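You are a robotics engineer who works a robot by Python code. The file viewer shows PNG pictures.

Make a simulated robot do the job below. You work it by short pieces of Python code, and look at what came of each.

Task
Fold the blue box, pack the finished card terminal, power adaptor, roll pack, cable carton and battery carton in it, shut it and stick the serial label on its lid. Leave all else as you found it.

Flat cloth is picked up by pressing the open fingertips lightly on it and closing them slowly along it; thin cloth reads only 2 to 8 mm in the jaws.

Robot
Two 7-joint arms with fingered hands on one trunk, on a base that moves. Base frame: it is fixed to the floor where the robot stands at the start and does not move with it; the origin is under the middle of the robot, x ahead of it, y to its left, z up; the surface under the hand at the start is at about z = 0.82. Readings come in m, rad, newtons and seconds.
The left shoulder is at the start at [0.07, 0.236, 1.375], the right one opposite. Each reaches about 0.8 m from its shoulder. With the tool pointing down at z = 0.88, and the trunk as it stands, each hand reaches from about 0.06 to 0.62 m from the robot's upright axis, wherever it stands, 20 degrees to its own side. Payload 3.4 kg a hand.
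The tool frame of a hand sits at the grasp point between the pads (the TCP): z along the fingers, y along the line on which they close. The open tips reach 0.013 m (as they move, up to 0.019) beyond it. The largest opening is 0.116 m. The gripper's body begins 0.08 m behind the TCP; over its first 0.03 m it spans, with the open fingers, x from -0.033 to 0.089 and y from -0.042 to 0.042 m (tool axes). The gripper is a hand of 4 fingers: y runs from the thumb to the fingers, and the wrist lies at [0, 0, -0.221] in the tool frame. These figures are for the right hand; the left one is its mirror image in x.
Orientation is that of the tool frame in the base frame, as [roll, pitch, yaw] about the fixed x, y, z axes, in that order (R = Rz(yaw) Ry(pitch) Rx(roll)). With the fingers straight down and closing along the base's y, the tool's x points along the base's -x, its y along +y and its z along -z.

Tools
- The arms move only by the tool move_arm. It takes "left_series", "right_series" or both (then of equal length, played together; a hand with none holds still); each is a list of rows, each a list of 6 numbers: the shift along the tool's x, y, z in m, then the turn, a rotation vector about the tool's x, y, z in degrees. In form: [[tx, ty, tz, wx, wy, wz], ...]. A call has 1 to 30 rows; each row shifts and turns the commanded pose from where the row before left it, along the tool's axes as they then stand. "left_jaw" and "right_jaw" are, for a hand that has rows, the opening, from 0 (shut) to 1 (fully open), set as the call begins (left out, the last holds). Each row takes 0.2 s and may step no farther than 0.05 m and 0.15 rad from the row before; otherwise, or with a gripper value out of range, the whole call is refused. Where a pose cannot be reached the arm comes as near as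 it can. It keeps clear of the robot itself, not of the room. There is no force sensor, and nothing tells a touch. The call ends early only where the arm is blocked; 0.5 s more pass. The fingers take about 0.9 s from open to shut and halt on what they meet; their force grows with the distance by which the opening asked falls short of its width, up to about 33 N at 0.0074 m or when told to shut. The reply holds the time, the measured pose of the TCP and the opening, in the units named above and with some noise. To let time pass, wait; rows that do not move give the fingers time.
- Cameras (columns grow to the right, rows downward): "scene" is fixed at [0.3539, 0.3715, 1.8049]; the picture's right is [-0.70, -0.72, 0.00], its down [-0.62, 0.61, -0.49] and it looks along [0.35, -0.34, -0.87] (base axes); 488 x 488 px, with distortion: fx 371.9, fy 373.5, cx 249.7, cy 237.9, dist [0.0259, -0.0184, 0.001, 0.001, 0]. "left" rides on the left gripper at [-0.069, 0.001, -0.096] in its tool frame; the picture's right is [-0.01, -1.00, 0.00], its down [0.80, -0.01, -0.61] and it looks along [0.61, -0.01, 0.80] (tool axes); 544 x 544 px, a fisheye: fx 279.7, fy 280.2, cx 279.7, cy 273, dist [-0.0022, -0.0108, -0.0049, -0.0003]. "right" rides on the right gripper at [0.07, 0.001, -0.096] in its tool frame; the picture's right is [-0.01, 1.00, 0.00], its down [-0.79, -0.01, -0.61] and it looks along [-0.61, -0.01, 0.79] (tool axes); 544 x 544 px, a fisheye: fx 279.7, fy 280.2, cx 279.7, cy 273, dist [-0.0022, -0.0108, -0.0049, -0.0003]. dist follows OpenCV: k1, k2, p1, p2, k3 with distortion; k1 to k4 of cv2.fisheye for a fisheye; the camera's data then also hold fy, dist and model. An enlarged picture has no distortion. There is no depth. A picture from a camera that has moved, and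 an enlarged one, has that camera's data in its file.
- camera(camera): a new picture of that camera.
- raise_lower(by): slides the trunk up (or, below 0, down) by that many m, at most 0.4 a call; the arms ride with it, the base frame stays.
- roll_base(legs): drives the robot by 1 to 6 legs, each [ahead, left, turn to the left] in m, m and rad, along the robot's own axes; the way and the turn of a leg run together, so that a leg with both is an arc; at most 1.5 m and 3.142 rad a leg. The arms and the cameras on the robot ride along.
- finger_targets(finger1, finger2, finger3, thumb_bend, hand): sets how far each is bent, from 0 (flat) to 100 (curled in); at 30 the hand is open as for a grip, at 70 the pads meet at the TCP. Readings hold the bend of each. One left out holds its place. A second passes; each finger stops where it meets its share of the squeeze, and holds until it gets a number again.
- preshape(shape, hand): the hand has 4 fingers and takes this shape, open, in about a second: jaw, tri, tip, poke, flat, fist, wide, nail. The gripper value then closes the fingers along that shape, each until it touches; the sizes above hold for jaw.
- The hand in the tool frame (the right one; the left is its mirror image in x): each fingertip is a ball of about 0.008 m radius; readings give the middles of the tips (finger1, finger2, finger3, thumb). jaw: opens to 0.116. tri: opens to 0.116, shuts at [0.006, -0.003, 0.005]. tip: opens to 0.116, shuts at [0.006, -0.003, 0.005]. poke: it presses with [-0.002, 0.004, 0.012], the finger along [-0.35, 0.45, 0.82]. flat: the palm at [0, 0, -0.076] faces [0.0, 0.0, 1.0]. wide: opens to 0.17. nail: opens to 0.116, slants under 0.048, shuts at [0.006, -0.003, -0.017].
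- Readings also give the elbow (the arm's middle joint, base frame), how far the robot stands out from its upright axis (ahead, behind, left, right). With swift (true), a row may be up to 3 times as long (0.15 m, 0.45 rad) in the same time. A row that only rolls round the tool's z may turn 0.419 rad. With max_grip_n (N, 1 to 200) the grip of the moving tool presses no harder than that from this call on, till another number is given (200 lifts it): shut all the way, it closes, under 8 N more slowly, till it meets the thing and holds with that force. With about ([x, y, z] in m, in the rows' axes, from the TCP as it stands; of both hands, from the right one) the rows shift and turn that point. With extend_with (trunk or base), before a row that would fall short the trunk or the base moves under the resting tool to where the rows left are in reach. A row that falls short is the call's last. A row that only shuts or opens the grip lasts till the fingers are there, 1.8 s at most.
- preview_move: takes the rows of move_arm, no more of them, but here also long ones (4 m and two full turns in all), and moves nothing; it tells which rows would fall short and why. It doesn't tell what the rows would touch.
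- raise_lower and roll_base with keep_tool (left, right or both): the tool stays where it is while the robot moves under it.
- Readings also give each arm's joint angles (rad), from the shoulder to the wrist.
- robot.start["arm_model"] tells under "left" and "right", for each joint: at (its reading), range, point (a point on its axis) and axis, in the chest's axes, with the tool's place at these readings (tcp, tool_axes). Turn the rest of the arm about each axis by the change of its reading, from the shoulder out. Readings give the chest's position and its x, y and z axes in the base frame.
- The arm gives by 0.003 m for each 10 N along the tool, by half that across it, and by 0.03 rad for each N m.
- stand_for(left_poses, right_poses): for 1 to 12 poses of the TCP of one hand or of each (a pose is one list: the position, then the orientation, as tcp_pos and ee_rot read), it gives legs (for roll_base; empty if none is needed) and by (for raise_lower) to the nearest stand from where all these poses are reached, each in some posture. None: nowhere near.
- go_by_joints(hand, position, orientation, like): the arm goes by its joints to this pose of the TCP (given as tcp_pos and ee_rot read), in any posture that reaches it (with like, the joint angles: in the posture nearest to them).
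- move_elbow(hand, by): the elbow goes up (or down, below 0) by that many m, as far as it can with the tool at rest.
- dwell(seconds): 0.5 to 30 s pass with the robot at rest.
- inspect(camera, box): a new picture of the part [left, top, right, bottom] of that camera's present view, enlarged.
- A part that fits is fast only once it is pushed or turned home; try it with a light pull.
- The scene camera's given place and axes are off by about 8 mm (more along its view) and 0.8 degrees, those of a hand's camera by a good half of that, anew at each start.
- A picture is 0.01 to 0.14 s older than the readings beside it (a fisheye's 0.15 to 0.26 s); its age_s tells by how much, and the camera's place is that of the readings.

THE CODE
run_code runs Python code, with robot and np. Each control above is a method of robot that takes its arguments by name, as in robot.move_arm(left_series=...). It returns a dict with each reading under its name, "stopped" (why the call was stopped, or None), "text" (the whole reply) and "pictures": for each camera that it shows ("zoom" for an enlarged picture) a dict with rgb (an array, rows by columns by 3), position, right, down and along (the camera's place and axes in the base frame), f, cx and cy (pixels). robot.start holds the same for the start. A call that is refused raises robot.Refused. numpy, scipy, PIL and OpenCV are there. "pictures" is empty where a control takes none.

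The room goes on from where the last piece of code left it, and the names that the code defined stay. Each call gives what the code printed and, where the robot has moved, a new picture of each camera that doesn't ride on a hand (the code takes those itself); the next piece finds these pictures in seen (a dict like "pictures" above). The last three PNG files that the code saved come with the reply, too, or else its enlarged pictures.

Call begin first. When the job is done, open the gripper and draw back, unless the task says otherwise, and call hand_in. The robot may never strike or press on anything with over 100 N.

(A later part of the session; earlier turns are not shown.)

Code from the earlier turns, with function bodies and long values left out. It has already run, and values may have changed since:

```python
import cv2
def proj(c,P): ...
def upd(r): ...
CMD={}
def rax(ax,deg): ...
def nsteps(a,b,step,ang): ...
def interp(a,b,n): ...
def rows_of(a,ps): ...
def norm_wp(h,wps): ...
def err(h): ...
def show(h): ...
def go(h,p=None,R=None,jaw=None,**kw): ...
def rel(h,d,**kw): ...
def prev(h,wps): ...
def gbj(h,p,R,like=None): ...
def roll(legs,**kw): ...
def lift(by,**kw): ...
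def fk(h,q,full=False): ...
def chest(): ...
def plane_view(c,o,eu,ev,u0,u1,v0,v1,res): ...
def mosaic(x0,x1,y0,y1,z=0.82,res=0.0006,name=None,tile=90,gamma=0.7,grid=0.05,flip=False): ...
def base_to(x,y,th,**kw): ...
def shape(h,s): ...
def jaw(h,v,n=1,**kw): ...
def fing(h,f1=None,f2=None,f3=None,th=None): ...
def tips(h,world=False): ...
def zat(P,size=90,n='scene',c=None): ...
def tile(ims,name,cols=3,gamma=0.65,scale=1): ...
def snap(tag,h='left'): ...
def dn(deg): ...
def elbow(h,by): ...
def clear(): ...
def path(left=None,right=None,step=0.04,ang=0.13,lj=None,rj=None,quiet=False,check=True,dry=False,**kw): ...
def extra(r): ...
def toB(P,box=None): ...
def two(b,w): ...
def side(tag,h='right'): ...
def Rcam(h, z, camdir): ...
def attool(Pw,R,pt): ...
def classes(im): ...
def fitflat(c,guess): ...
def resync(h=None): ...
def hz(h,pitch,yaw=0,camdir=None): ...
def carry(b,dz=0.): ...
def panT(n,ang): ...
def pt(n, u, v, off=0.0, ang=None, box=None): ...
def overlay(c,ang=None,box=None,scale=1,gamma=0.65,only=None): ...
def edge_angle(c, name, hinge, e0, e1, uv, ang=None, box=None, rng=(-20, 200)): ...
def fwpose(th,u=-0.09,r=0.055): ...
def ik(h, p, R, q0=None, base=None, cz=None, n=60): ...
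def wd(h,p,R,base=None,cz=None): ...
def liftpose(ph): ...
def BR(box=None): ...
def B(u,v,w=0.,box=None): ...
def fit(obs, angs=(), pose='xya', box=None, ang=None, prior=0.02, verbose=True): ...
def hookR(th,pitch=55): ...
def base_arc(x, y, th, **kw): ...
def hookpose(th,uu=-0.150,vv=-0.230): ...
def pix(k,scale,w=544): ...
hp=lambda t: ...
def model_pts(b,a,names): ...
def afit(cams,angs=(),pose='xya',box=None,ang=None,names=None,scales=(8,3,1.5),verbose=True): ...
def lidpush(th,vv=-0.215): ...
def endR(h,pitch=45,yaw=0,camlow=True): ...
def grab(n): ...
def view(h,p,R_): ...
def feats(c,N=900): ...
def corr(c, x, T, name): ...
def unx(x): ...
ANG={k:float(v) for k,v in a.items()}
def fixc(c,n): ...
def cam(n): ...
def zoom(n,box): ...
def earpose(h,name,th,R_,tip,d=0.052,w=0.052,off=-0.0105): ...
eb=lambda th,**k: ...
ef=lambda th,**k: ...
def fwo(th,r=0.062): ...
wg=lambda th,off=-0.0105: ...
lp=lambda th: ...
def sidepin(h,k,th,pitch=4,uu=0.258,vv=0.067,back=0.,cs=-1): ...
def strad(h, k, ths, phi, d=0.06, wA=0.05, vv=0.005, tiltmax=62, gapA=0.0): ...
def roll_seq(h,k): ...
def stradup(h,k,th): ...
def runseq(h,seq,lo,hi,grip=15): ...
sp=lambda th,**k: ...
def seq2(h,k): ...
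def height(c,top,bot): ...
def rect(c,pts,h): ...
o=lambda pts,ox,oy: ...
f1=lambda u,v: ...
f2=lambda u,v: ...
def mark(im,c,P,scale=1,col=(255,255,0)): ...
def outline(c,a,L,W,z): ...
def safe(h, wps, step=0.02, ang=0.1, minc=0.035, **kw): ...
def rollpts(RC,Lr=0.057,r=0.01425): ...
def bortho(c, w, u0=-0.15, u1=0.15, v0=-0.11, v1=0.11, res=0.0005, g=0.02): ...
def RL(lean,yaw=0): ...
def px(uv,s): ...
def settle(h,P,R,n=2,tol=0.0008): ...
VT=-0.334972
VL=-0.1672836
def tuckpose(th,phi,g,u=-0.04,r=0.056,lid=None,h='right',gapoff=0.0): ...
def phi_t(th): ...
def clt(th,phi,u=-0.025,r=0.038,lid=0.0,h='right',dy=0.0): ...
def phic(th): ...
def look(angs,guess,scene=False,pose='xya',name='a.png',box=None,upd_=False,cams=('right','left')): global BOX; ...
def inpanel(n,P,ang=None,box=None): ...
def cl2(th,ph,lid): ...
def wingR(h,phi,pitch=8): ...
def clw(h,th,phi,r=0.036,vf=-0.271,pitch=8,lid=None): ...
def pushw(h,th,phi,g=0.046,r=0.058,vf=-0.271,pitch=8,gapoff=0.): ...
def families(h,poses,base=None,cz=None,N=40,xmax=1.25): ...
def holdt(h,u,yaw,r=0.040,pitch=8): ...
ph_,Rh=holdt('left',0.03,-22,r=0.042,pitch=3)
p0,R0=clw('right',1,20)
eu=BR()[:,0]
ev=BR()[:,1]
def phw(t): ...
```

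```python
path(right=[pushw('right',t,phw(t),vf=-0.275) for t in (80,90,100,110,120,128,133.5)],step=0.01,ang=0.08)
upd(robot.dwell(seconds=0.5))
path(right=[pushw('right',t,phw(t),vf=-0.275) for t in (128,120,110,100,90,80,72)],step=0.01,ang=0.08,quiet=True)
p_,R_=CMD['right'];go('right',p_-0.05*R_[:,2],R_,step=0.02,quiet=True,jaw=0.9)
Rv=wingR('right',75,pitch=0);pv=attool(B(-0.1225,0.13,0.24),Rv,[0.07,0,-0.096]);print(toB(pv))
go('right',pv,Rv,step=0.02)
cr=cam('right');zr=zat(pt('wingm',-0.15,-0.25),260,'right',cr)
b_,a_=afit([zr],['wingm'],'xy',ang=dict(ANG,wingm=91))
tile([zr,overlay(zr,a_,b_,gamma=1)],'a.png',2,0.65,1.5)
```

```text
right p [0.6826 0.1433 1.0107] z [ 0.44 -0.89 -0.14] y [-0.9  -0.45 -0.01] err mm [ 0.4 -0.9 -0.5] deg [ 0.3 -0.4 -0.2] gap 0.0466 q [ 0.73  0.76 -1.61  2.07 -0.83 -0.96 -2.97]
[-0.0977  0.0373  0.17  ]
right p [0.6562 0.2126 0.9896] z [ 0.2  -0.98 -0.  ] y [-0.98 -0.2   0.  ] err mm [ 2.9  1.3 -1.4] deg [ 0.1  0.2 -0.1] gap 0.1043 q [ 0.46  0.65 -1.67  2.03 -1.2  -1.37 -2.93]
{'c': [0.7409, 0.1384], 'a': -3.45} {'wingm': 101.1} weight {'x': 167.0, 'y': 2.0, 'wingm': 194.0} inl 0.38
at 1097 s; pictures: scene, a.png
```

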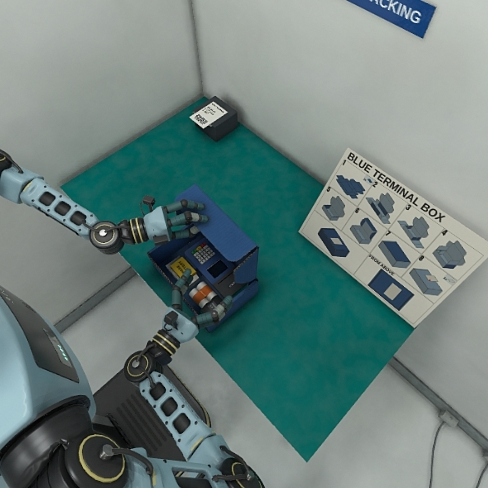

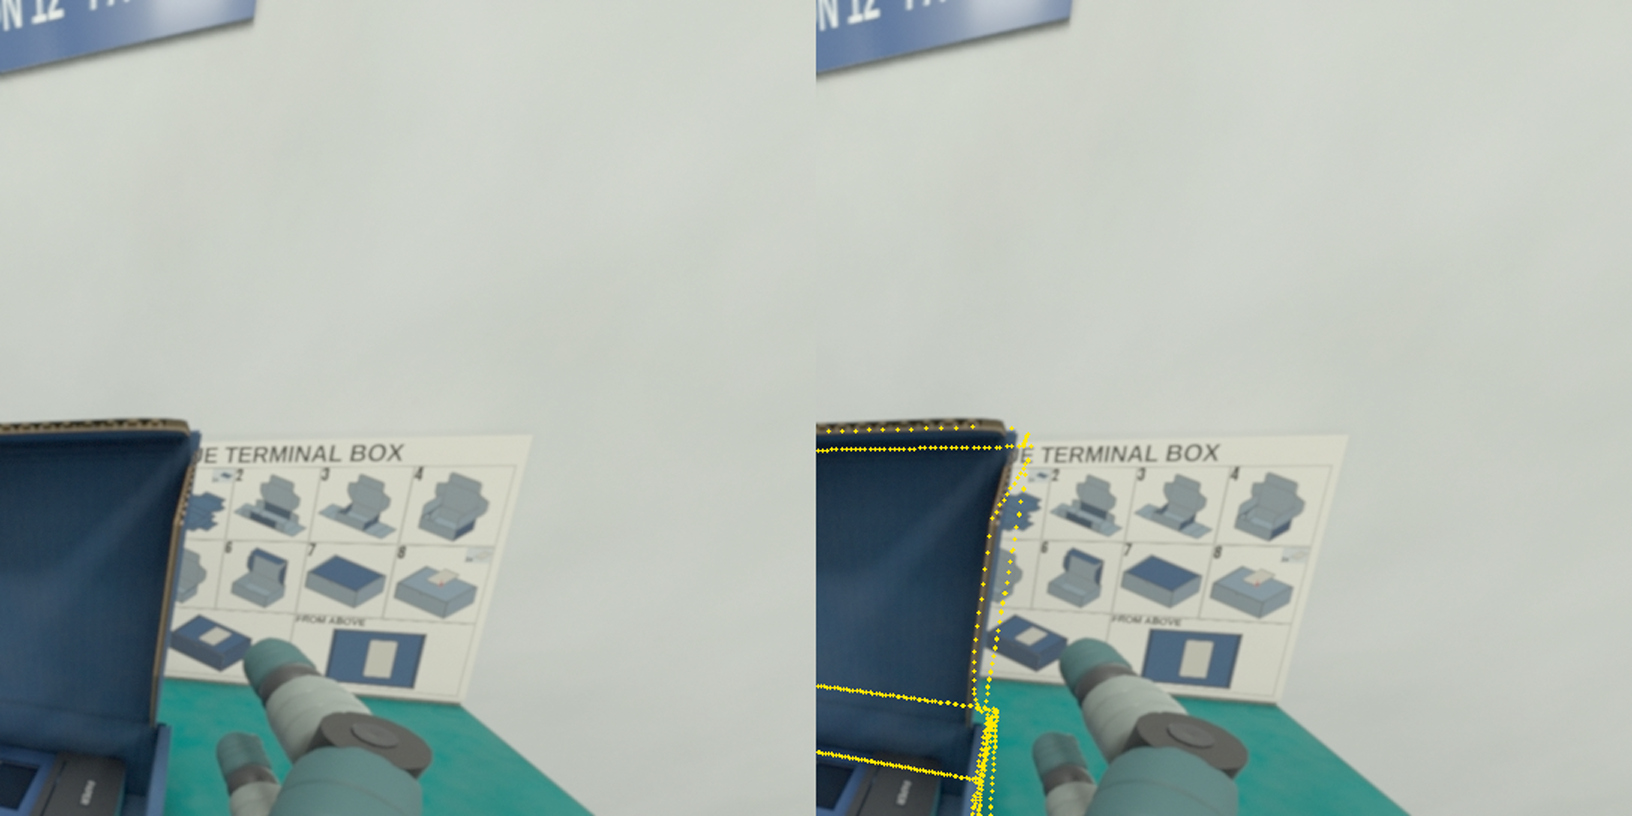

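```python
print(toB(cr['position']),proj(cr,pt('wingm',-0.1225,-0.33)),proj(cr,pt('wingm',-0.1225,-0.17)))
zr=zoom('right',[150,90,350,290])
ims=[]
for wa in (88,92,96):
    ims.append(overlay(zr,dict(ANG,wingm=wa),scale=2,only=['wingm','lid','sidem','inm'])[:, 250:750])
tile([cv2.resize((255*(zr['rgb']/255.)**0.65).astype(np.uint8),None,fx=2,fy=2,interpolation=cv2.INTER_CUBIC)[:,250:750]]+ims,'a.png',4,1)
```

```text
[-0.1197  0.13    0.2354] [359.331   87.2856] [340.7068 265.6165]
at 1097 s; pictures: a.png
```

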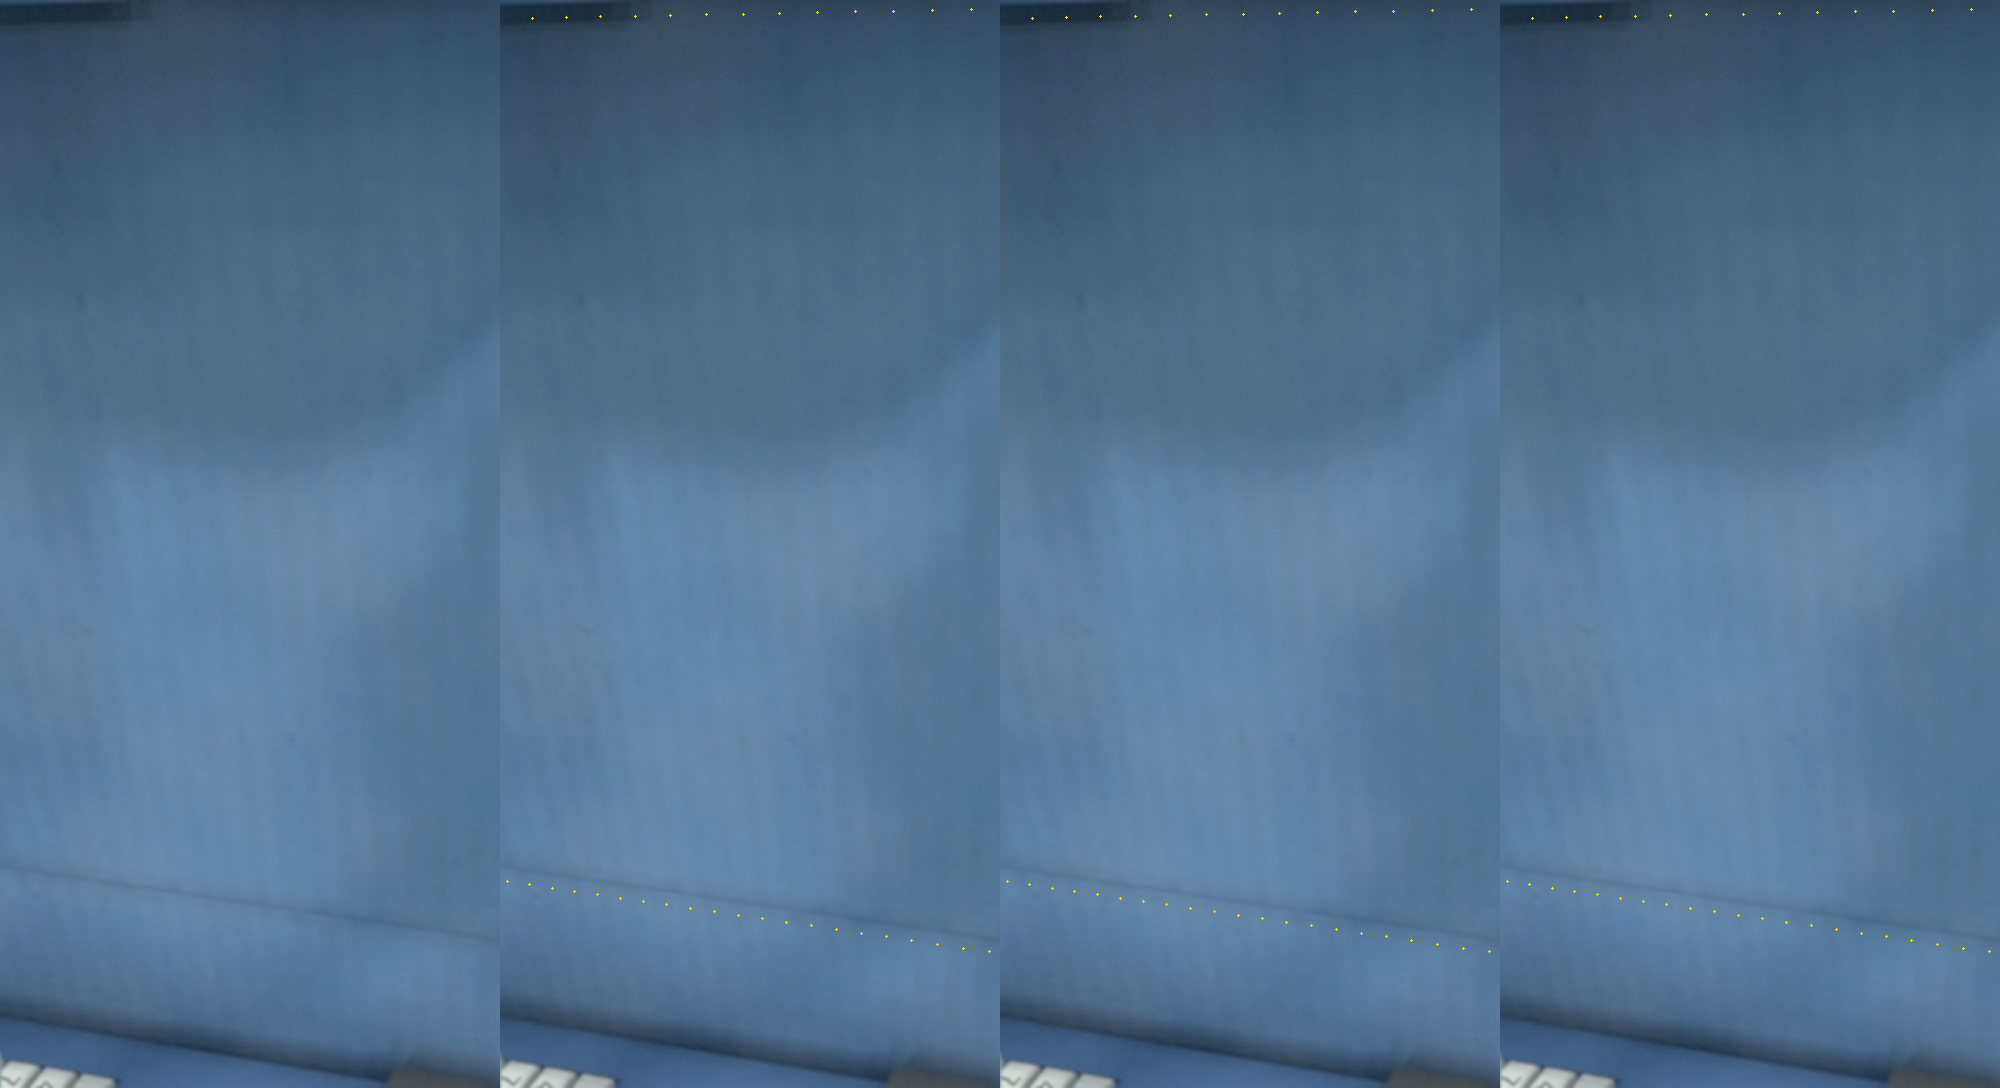

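```python
zr=zoom('right',[250,80,450,280])
ims=[]
for wa in (88,92,96):
    ims.append(overlay(zr,dict(ANG,wingm=wa),scale=2,only=['wingm','lid','sidem','inm'])[:, 380:680])
tile([cv2.resize((255*(zr['rgb']/255.)**0.65).astype(np.uint8),None,fx=2,fy=2,interpolation=cv2.INTER_CUBIC)[:,380:680]]+ims,'a.png',4,1)
```

```text
at 1097 s; pictures: a.png
```

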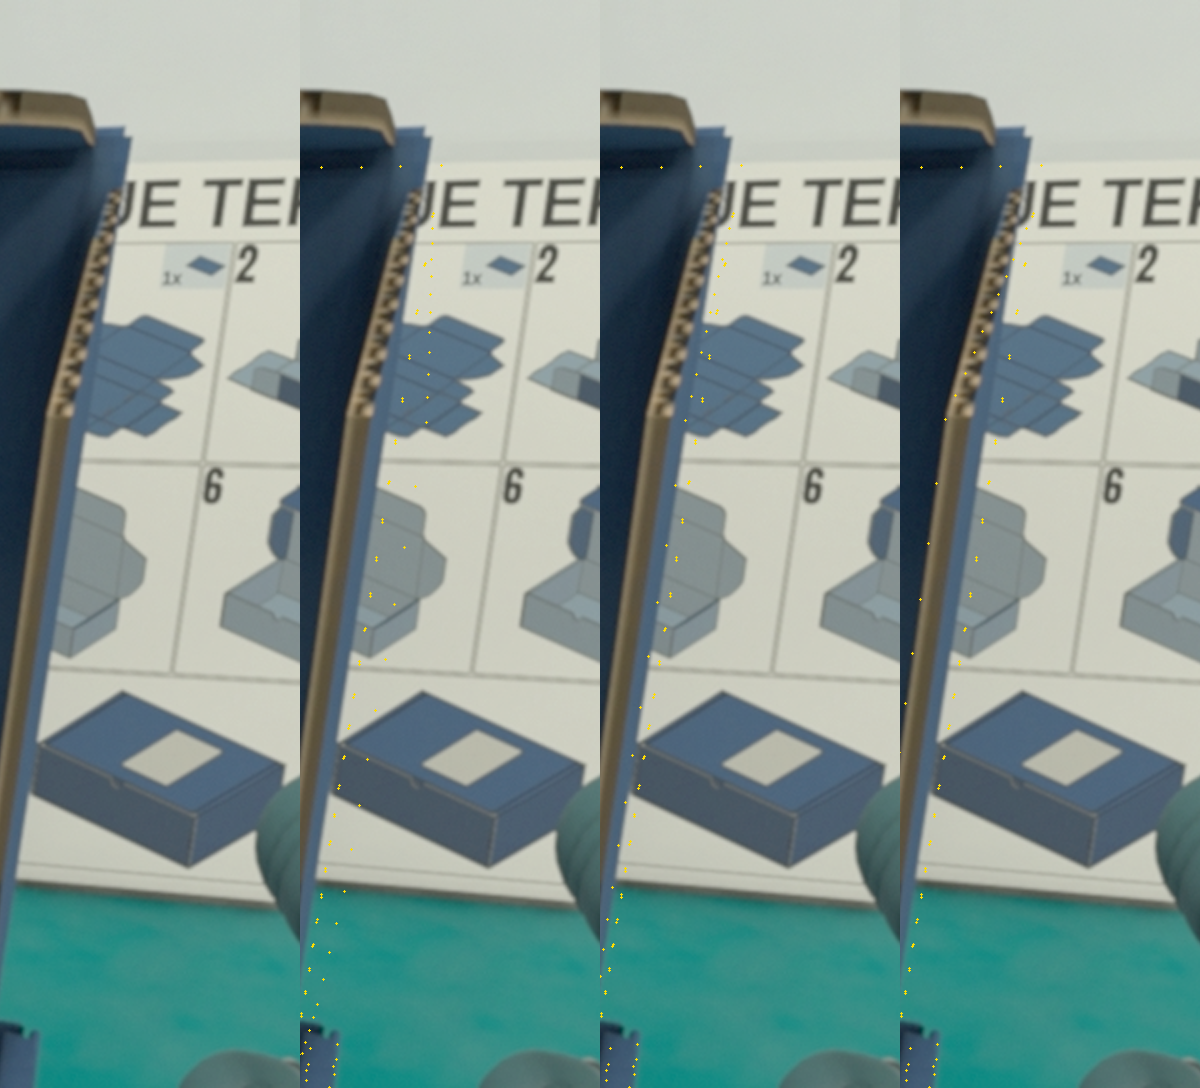

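```python
ANG.update(wingm=92,wingp=95,tuck=92,lid=-1.3)
RD=BR()@rax([1,0,0],-6)@dn(0)
W=[(B(-0.2,0.04,0.20),BR()@hz('right',15,20,camdir=[-1,0,0.6])),(B(-0.22,0.02,0.22),BR()@hz('right',50,15,camdir=[-1,0,0])),(B(-0.23,-0.01,0.24),BR()@hz('right',80,0,camdir=[-1,0.8,0])),(B(-0.23,-0.03,0.25),RD)]
path(right=W,step=0.035,rj=0.0,max_grip_n=200)
jaw('left',0.3,3)
ph_,Rh=holdt('left',0.04,0,r=0.045,pitch=-3)
go('left',ph_,Rh,step=0.01,ang=0.08)
b_,a_=look(['lid','tuck','wingm','wingp'],{},scene=True)
def cll(L_,phi,u=0.04,r=0.045,th=92):
    R=BR()@hz('left',90-phi)
    return attool(pt('tuck',u,VT-r,-0.001,dict(ANG,lid=L_,tuck=th)),R,[0,0,0.005]),R
path(left=[cll(L_,np.interp(L_,[0,20,46],[93,105,110])) for L_ in range(0,47,5)],dry=True)
```

```text
Traceback (most recent call last):
  File "code166", line 4, in <module>
    path(right=W,step=0.035,rj=0.0,max_grip_n=200)
    ~~~~^^^^^^^^^^^^^^^^^^^^^^^^^^^^^^^^^^^^^^^^^^
  File "code19", line 22, in path
    raise RuntimeError('PREVIEW(%d rows) %s'%(len(idx),msg))
RuntimeError: PREVIEW(30 rows) ['right hand would fall short: row 10, 11, 12, 13, 14, 15, 16, 17, 18, 19, 20, 21, 22, 23, 24, 25 (row 10: joint 4 at its end (1 is at the shoulder); short by 0.006 m and 0.122 rad; another posture of the arm reaches the last pose; with extend_with the robot looks for a place from which the rows are in reach)']
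at 1097 s; pictures: scene
```

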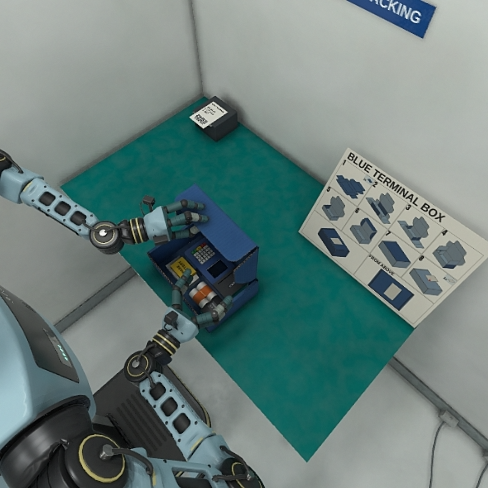

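```python
W=[(B(-0.21,0.02,0.18),BR()@hz('right',5,20,camdir=[-1,0,0.8])),(B(-0.225,-0.07,0.19),BR()@hz('right',25,10,camdir=[-1,0,0])),(B(-0.23,-0.08,0.21),BR()@hz('right',70,0,camdir=[-1,0.5,0])),(B(-0.23,-0.07,0.24),RD)]
print([wd('right',*w) for w in W])
path(right=W,step=0.035,rj=0.0,max_grip_n=200)
jaw('left',0.3,3)
ph_,Rh=holdt('left',0.04,0,r=0.045,pitch=-3)
go('left',ph_,Rh,step=0.01,ang=0.08)
b_,a_=look(['lid','tuck','wingm','wingp'],{},scene=True)
def cll(L_,phi,u=0.04,r=0.045,th=92):
    R=BR()@hz('left',90-phi)
    return attool(pt('tuck',u,VT-r,-0.001,dict(ANG,lid=L_,tuck=th)),R,[0,0,0.005]),R
path(left=[cll(L_,np.interp(L_,[0,20,46],[93,105,110])) for L_ in range(0,47,5)],dry=True)
```

```text
[0.306, 0.307, 0.381, 0.419]
right p [0.5154 0.1129 1.0599] z [-0.01 -0.1  -0.99] y [ 1.   -0.07 -0.  ] err mm [ 0.7  0.7 -1.1] deg [ 0.2  0.  -0.3] gap 0.0 q [ 1.06  0.7  -0.97  1.77  1.14 -1.82 -0.64]
left p [0.7853 0.1164 1.0698] z [-0.07 -1.    0.05] y [-0.   -0.05 -1.  ] err mm [-0.1  0.   1.4] deg [ 0.  -0.  -0.4] gap 0.0356 q [ 0.67  0.7  -1.52  2.08 -0.94 -1.35 -1.43]
{'c': [0.7493, 0.1679], 'a': -3.1607} {'lid': -1.1, 'tuck': 89.9, 'wingm': 94.4, 'wingp': 96.3} weight {'x': 438.0, 'y': 311.0, 'a': 1221.0, 'lid': 696.0, 'tuck': 586.0, 'wingm': 85.0, 'wingp': 129.0} inl 0.56
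in reach
at 1108 s; pictures: scene, a.png
```

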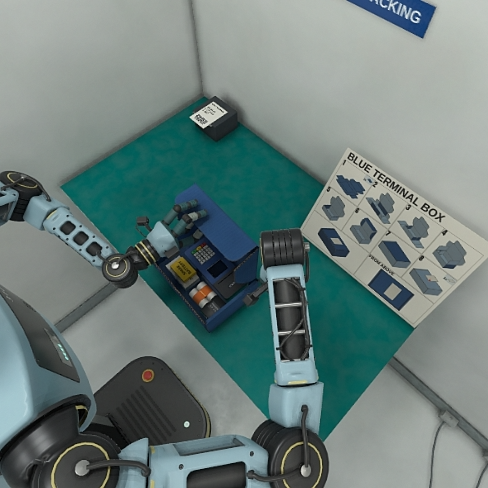

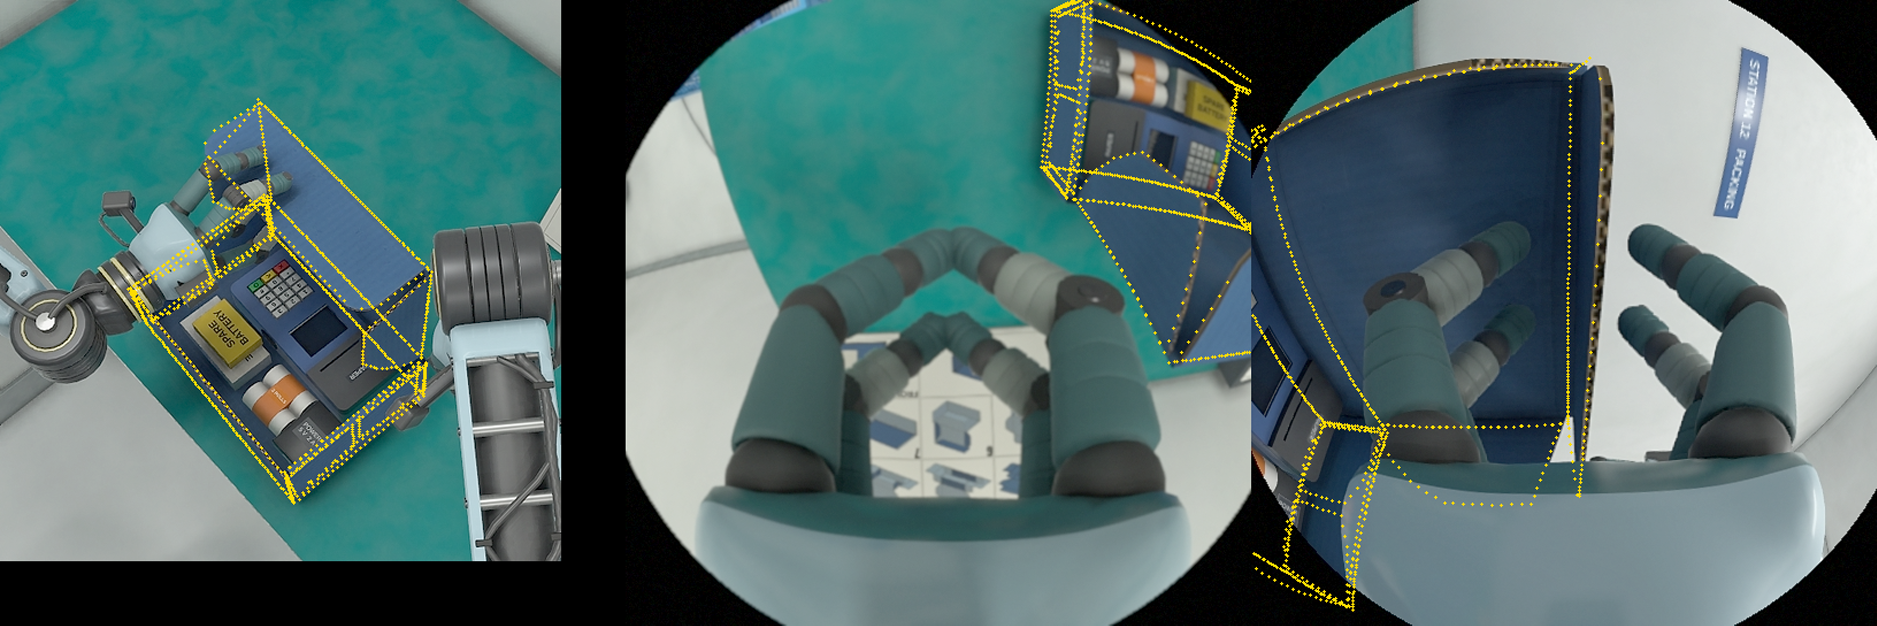

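```python
BOX=dict(c=np.array([0.7490,0.1680]),a=-3.35)
jaw('left',0.0,1,max_grip_n=10);jaw('left',0.0,2)
def phl(L_): return float(np.interp(L_,[0,20,46],[94,106,112]))
path(left=[cll(L_,phl(L_),th=91) for L_ in (2,6,10,14,19,24)],step=0.01,ang=0.08)
b_,a_=look(['bw','lid','tuck','wingm','wingp'],dict(lid=22),scene=True)
```

```text
left p [0.7897 0.1846 1.04  ] z [-0.06 -0.95  0.29] y [-0.01 -0.29 -0.96] err mm [-0.4 -0.2  3.4] deg [-0.1 -0.2  0.1] gap 0.002 q [ 0.54  0.66 -1.68  1.93 -1.4  -1.55 -1.24]
{'c': [0.7507, 0.1673], 'a': -3.7366} {'bw': 89.1, 'lid': 23.3, 'tuck': 87.7, 'wingm': 93.7, 'wingp': 96.5} weight {'x': 346.0, 'y': 354.0, 'a': 881.0, 'bw': 1849.0, 'lid': 1147.0, 'tuck': 393.0, 'wingm': 82.0, 'wingp': 196.0} inl 0.57
at 1113 s; pictures: scene, a.png
```

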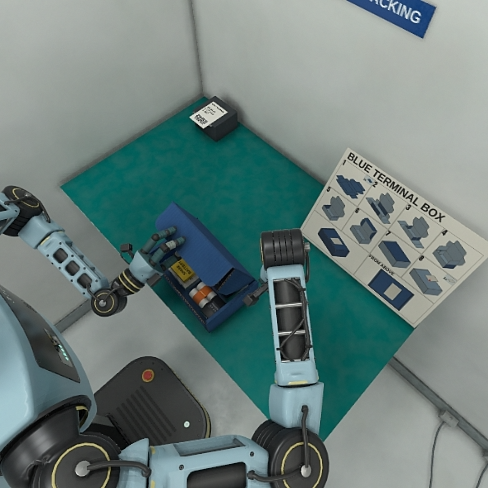

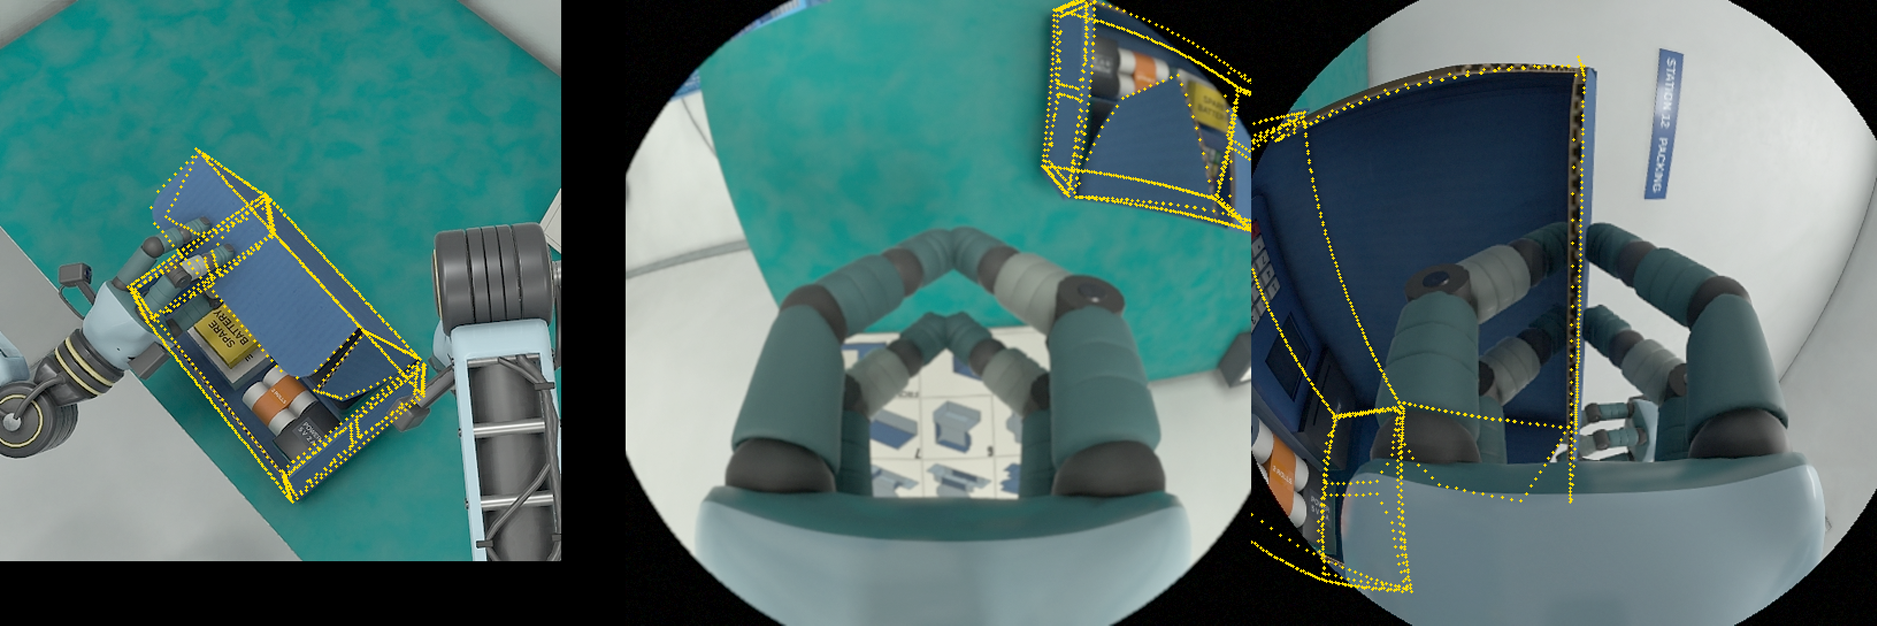

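```python
path(left=[cll(L_,phl(L_),th=90) for L_ in (29,34,39,44)],step=0.01,ang=0.08)
ANG.update(bw=89.3)
def press(h,L_,u,arm,R,gapoff=0.0):
    an=dict(ANG,lid=L_);n_=pt('lid',u,VL-arm,-1,an)-pt('lid',u,VL-arm,0,an)
    T=np.array([[sx*0.019,sy*0.006,0.005] for sx in(-1,1) for sy in(-1,1)]);d=(T@R.T)@n_
    t=T[np.argmin(d)].copy();t[1]=0
    return attool(pt('lid',u,VL-arm,-0.0105-gapoff,an),R,t),R
pp,_=press('right',43,-0.04,0.10,RD,0.02);print(toB(pp))
path(right=[(B(-0.12,-0.075,0.215),RD),(pp+[0,0,0.015],RD)],step=0.025)
b_,a_=look(['lid','tuck','wingm'],dict(lid=42,tuck=86),scene=True)
```

```text
left p [0.7921 0.2269 0.9942] z [-0.06 -0.93  0.37] y [-0.02 -0.37 -0.93] err mm [-0.4  0.9  1.3] deg [-0.3  0.1 -0.2] gap 0.0022 q [ 0.44  0.59 -1.75  1.73 -1.57 -1.67 -1.12]
[-0.04   -0.0609  0.18  ]
right p [0.7061 0.1108 1.0121] z [-0.01 -0.1  -1.  ] y [ 1.   -0.06 -0.  ] err mm [ 0.6  1.3 -3.9] deg [ 0.4  0.1 -0.2] gap 0.0 q [ 1.11  0.13 -1.15  1.37  0.95 -1.75 -0.44]
{'c': [0.7486, 0.1675], 'a': -3.4731} {'lid': 42.7, 'tuck': 87.3, 'wingm': 95.9} weight {'x': 180.0, 'y': 358.0, 'a': 923.0, 'lid': 1970.0, 'tuck': 420.0, 'wingm': 27.0} inl 0.58
at 1117 s; pictures: scene, a.png
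```

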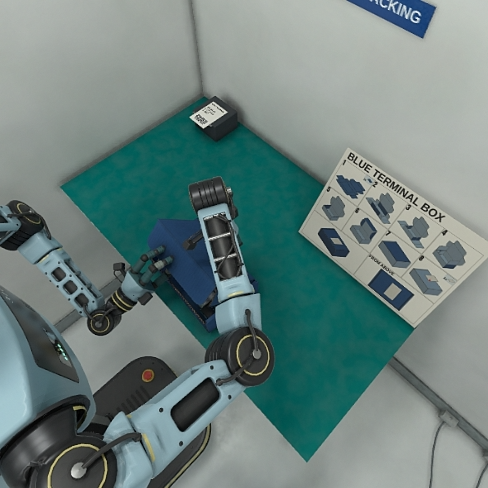

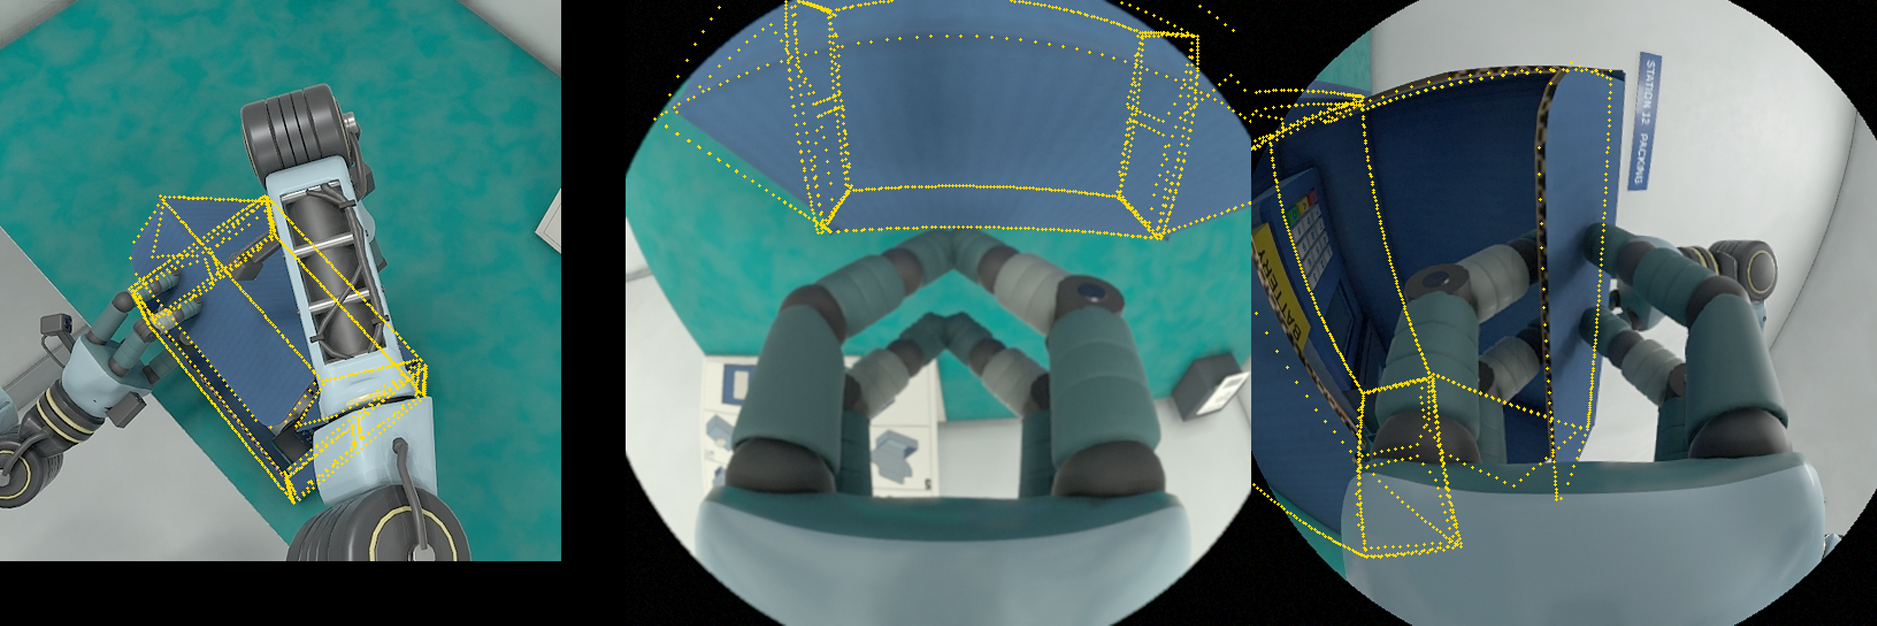

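```python
ANG.update(lid=42.7,tuck=87.5,wingm=93)
go('right',*press('right',42.5,-0.03,0.10,RD),step=0.008)
jaw('left',0.3,4)
p_,R_=CMD['left'];d_=BR()@np.array([0,0.85,-0.52])
path(left=[(p_+0.045*d_,R_),(p_+0.045*d_+BR()@[0.0,0.02,0.005],R_)],step=0.01)
b_,a_=look(['lid','tuck'],{},scene=True)
```

```text
right p [0.7159 0.1219 0.9885] z [-0.01 -0.1  -0.99] y [ 1.   -0.07 -0.  ] err mm [-0.4 -1.1  0.4] deg [ 0.2  0.1 -0.3] gap 0.0 q [ 1.08  0.13 -1.21  1.39  0.94 -1.7  -0.4 ]
left p [0.797  0.2834 0.9745] z [-0.06 -0.93  0.37] y [-0.02 -0.36 -0.93] err mm [ 1.1 -0.8  0. ] deg [ 0.1  0.2 -0.1] gap 0.035 q [ 0.31  0.58 -1.77  1.71 -1.69 -1.75 -1.12]
{'c': [0.7483, 0.1679], 'a': -3.5409} {'lid': 44.6, 'tuck': 87.1} weight {'x': 205.0, 'y': 404.0, 'a': 1196.0, 'lid': 1794.0, 'tuck': 256.0} inl 0.56
at 1123 s; pictures: scene, a.png
```

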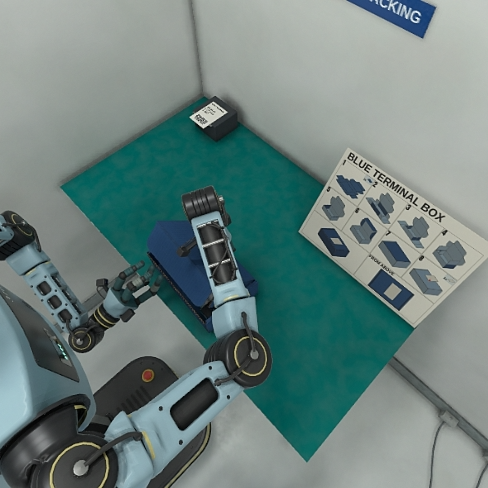

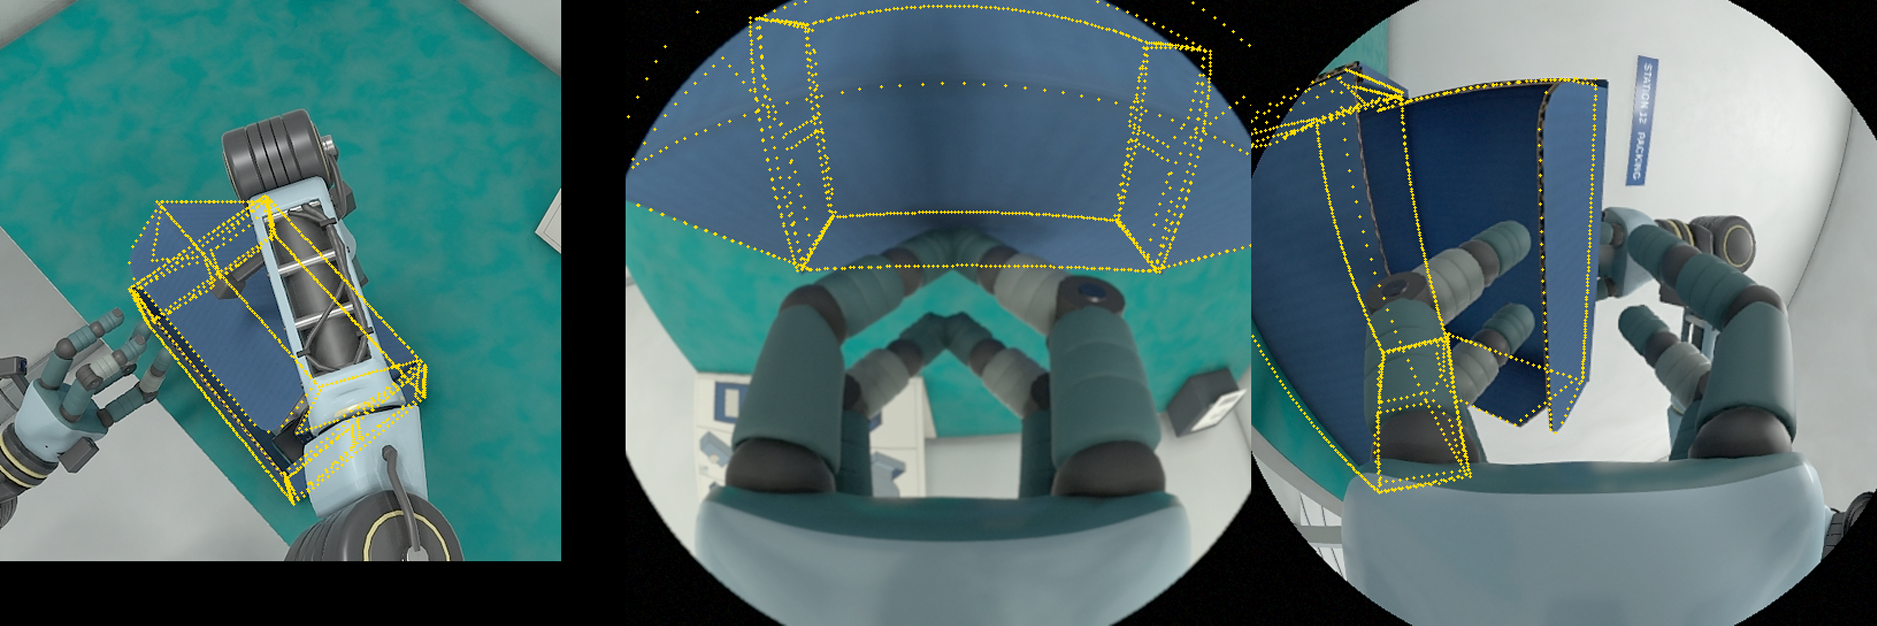

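```python
BOX=dict(c=np.array([0.7486,0.1678]),a=-3.45)
RT=BR()@hz('left',22,-4)
def tpush(L_,th,r=0.045,u=0.03,gapoff=0.,R=None):
    R=RT if R is None else R
    an=dict(ANG,lid=L_,tuck=th)
    return attool(pt('tuck',u,VT-r,-0.0105-gapoff,an),R,[0,0,0.005]),R
pl,_=tpush(60,87,gapoff=0.02);print(toB(pl),wd('left',pl,RT))
path(left=[(B(0.035,0.125,0.15),BR()@hz('left',0,-4)),(pl+[0,0.005,0.0],RT)],step=0.02,lj=0.0,max_grip_n=200)
path(right=[press('right',L_,-0.03,0.10,RD) for L_ in (46,50,54,58)],step=0.006)
b_,a_=look(['lid','tuck'],dict(lid=60),scene=True)
```

```text
[0.0303 0.1103 0.1457] 0.282
left p [0.7869 0.2804 0.968 ] z [-0.12 -0.92 -0.37] y [ 0.05  0.37 -0.93] err mm [ 1.4 -0.7  1.3] deg [-0.1  0.1  0.1] gap 0.0002 q [ 0.32  0.81 -1.64  2.34 -0.93 -1.46 -1.56]
right p [0.7188 0.1437 0.969 ] z [-0.01 -0.1  -1.  ] y [ 1.   -0.07 -0.  ] err mm [ 1.8  1.4 -0.2] deg [ 0.3  0.2 -0.3] gap 0.0 q [ 1.03  0.15 -1.24  1.46  0.91 -1.69 -0.34]
{'c': [0.7495, 0.1657], 'a': -3.9977} {'lid': 58.5, 'tuck': 84.9} weight {'x': 208.0, 'y': 203.0, 'a': 738.0, 'lid': 933.0, 'tuck': 40.0} inl 0.54
at 1127 s; pictures: scene, a.png
```

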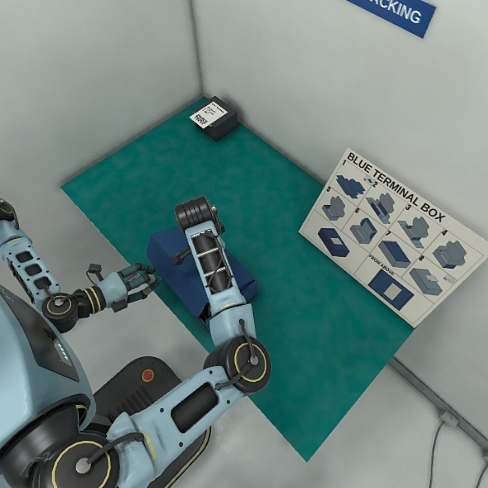

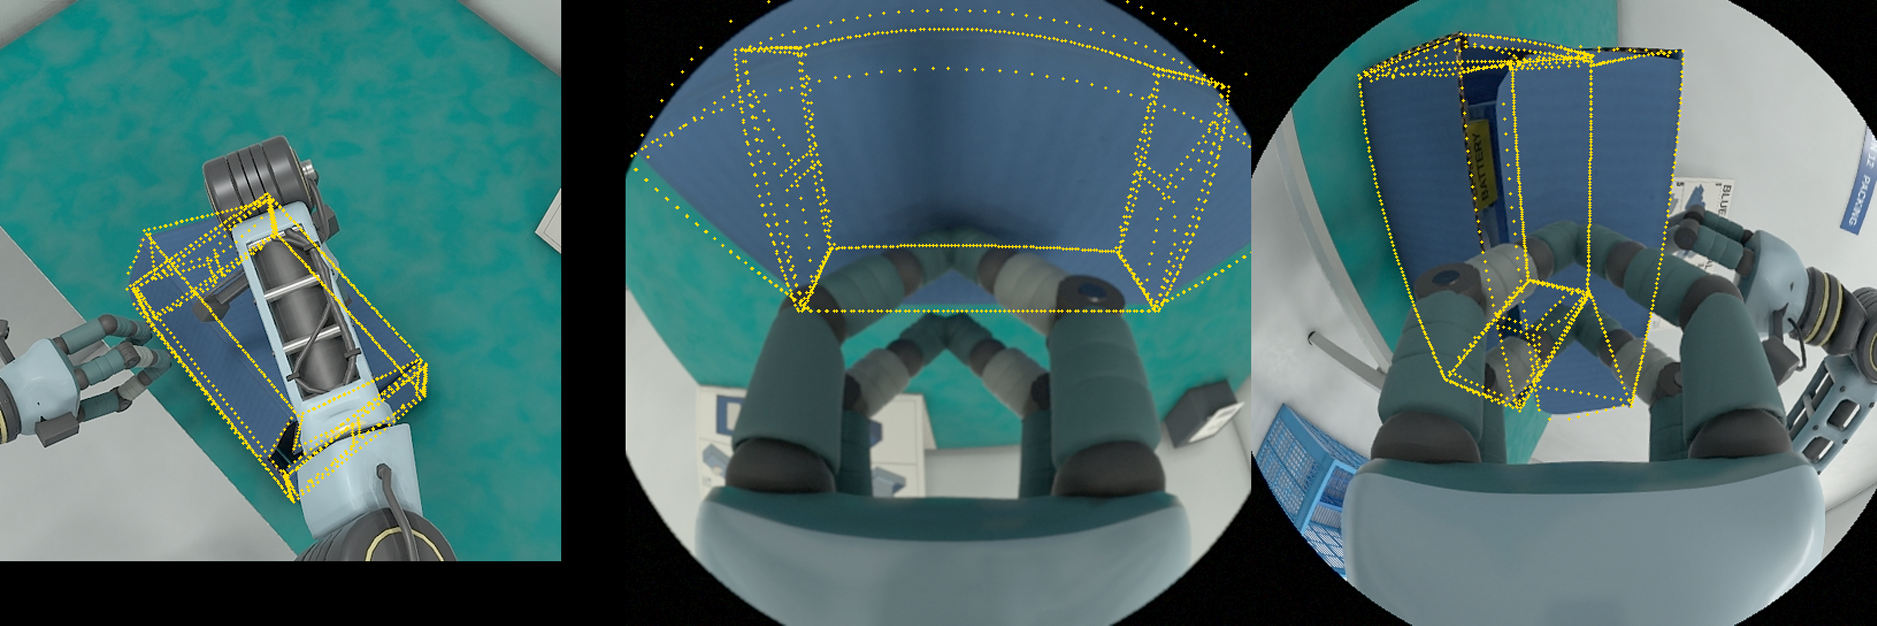

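```python
ANG.update(lid=59,tuck=87)
path(left=[tpush(59,th,gapoff=g_) for th,g_ in ((87,0.004),(88,0),(93,0),(97,0),(101,0))],step=0.005)
show('right')
def edgeview(name='b.png'):
    z1=zat(B(-0.06,0.08,0.09),90);cl=cam('left');z2=zoom('left',[110,20,310,220])
    tile([z1,z2],name,2,0.55,1.7);return z1,z2
b_,a_=look(['lid','tuck'],dict(lid=59,tuck=99),scene=True)
z1,z2=edgeview()
```

```text
left p [0.7835 0.2503 0.9527] z [-0.12 -0.92 -0.37] y [ 0.05  0.37 -0.93] err mm [-0.4  0.4  1.2] deg [-0.3  0.1  0. ] gap 0.0002 q [ 0.38  0.78 -1.61  2.25 -0.85 -1.4  -1.52]
right p [0.7187 0.1438 0.9688] z [-0.01 -0.1  -1.  ] y [ 1.   -0.07 -0.  ] err mm [ 1.7  1.5 -0.4] deg [ 0.3  0.2 -0.3] gap 0.0 q [ 1.03  0.15 -1.24  1.46  0.91 -1.69 -0.35]
{'c': [0.7472, 0.1662], 'a': -4.7924} {'lid': 60.8, 'tuck': 98.5} weight {'x': 214.0, 'y': 562.0, 'a': 1260.0, 'lid': 890.0, 'tuck': 356.0} inl 0.67
at 1129 s; pictures: scene, a.png, b.png
```

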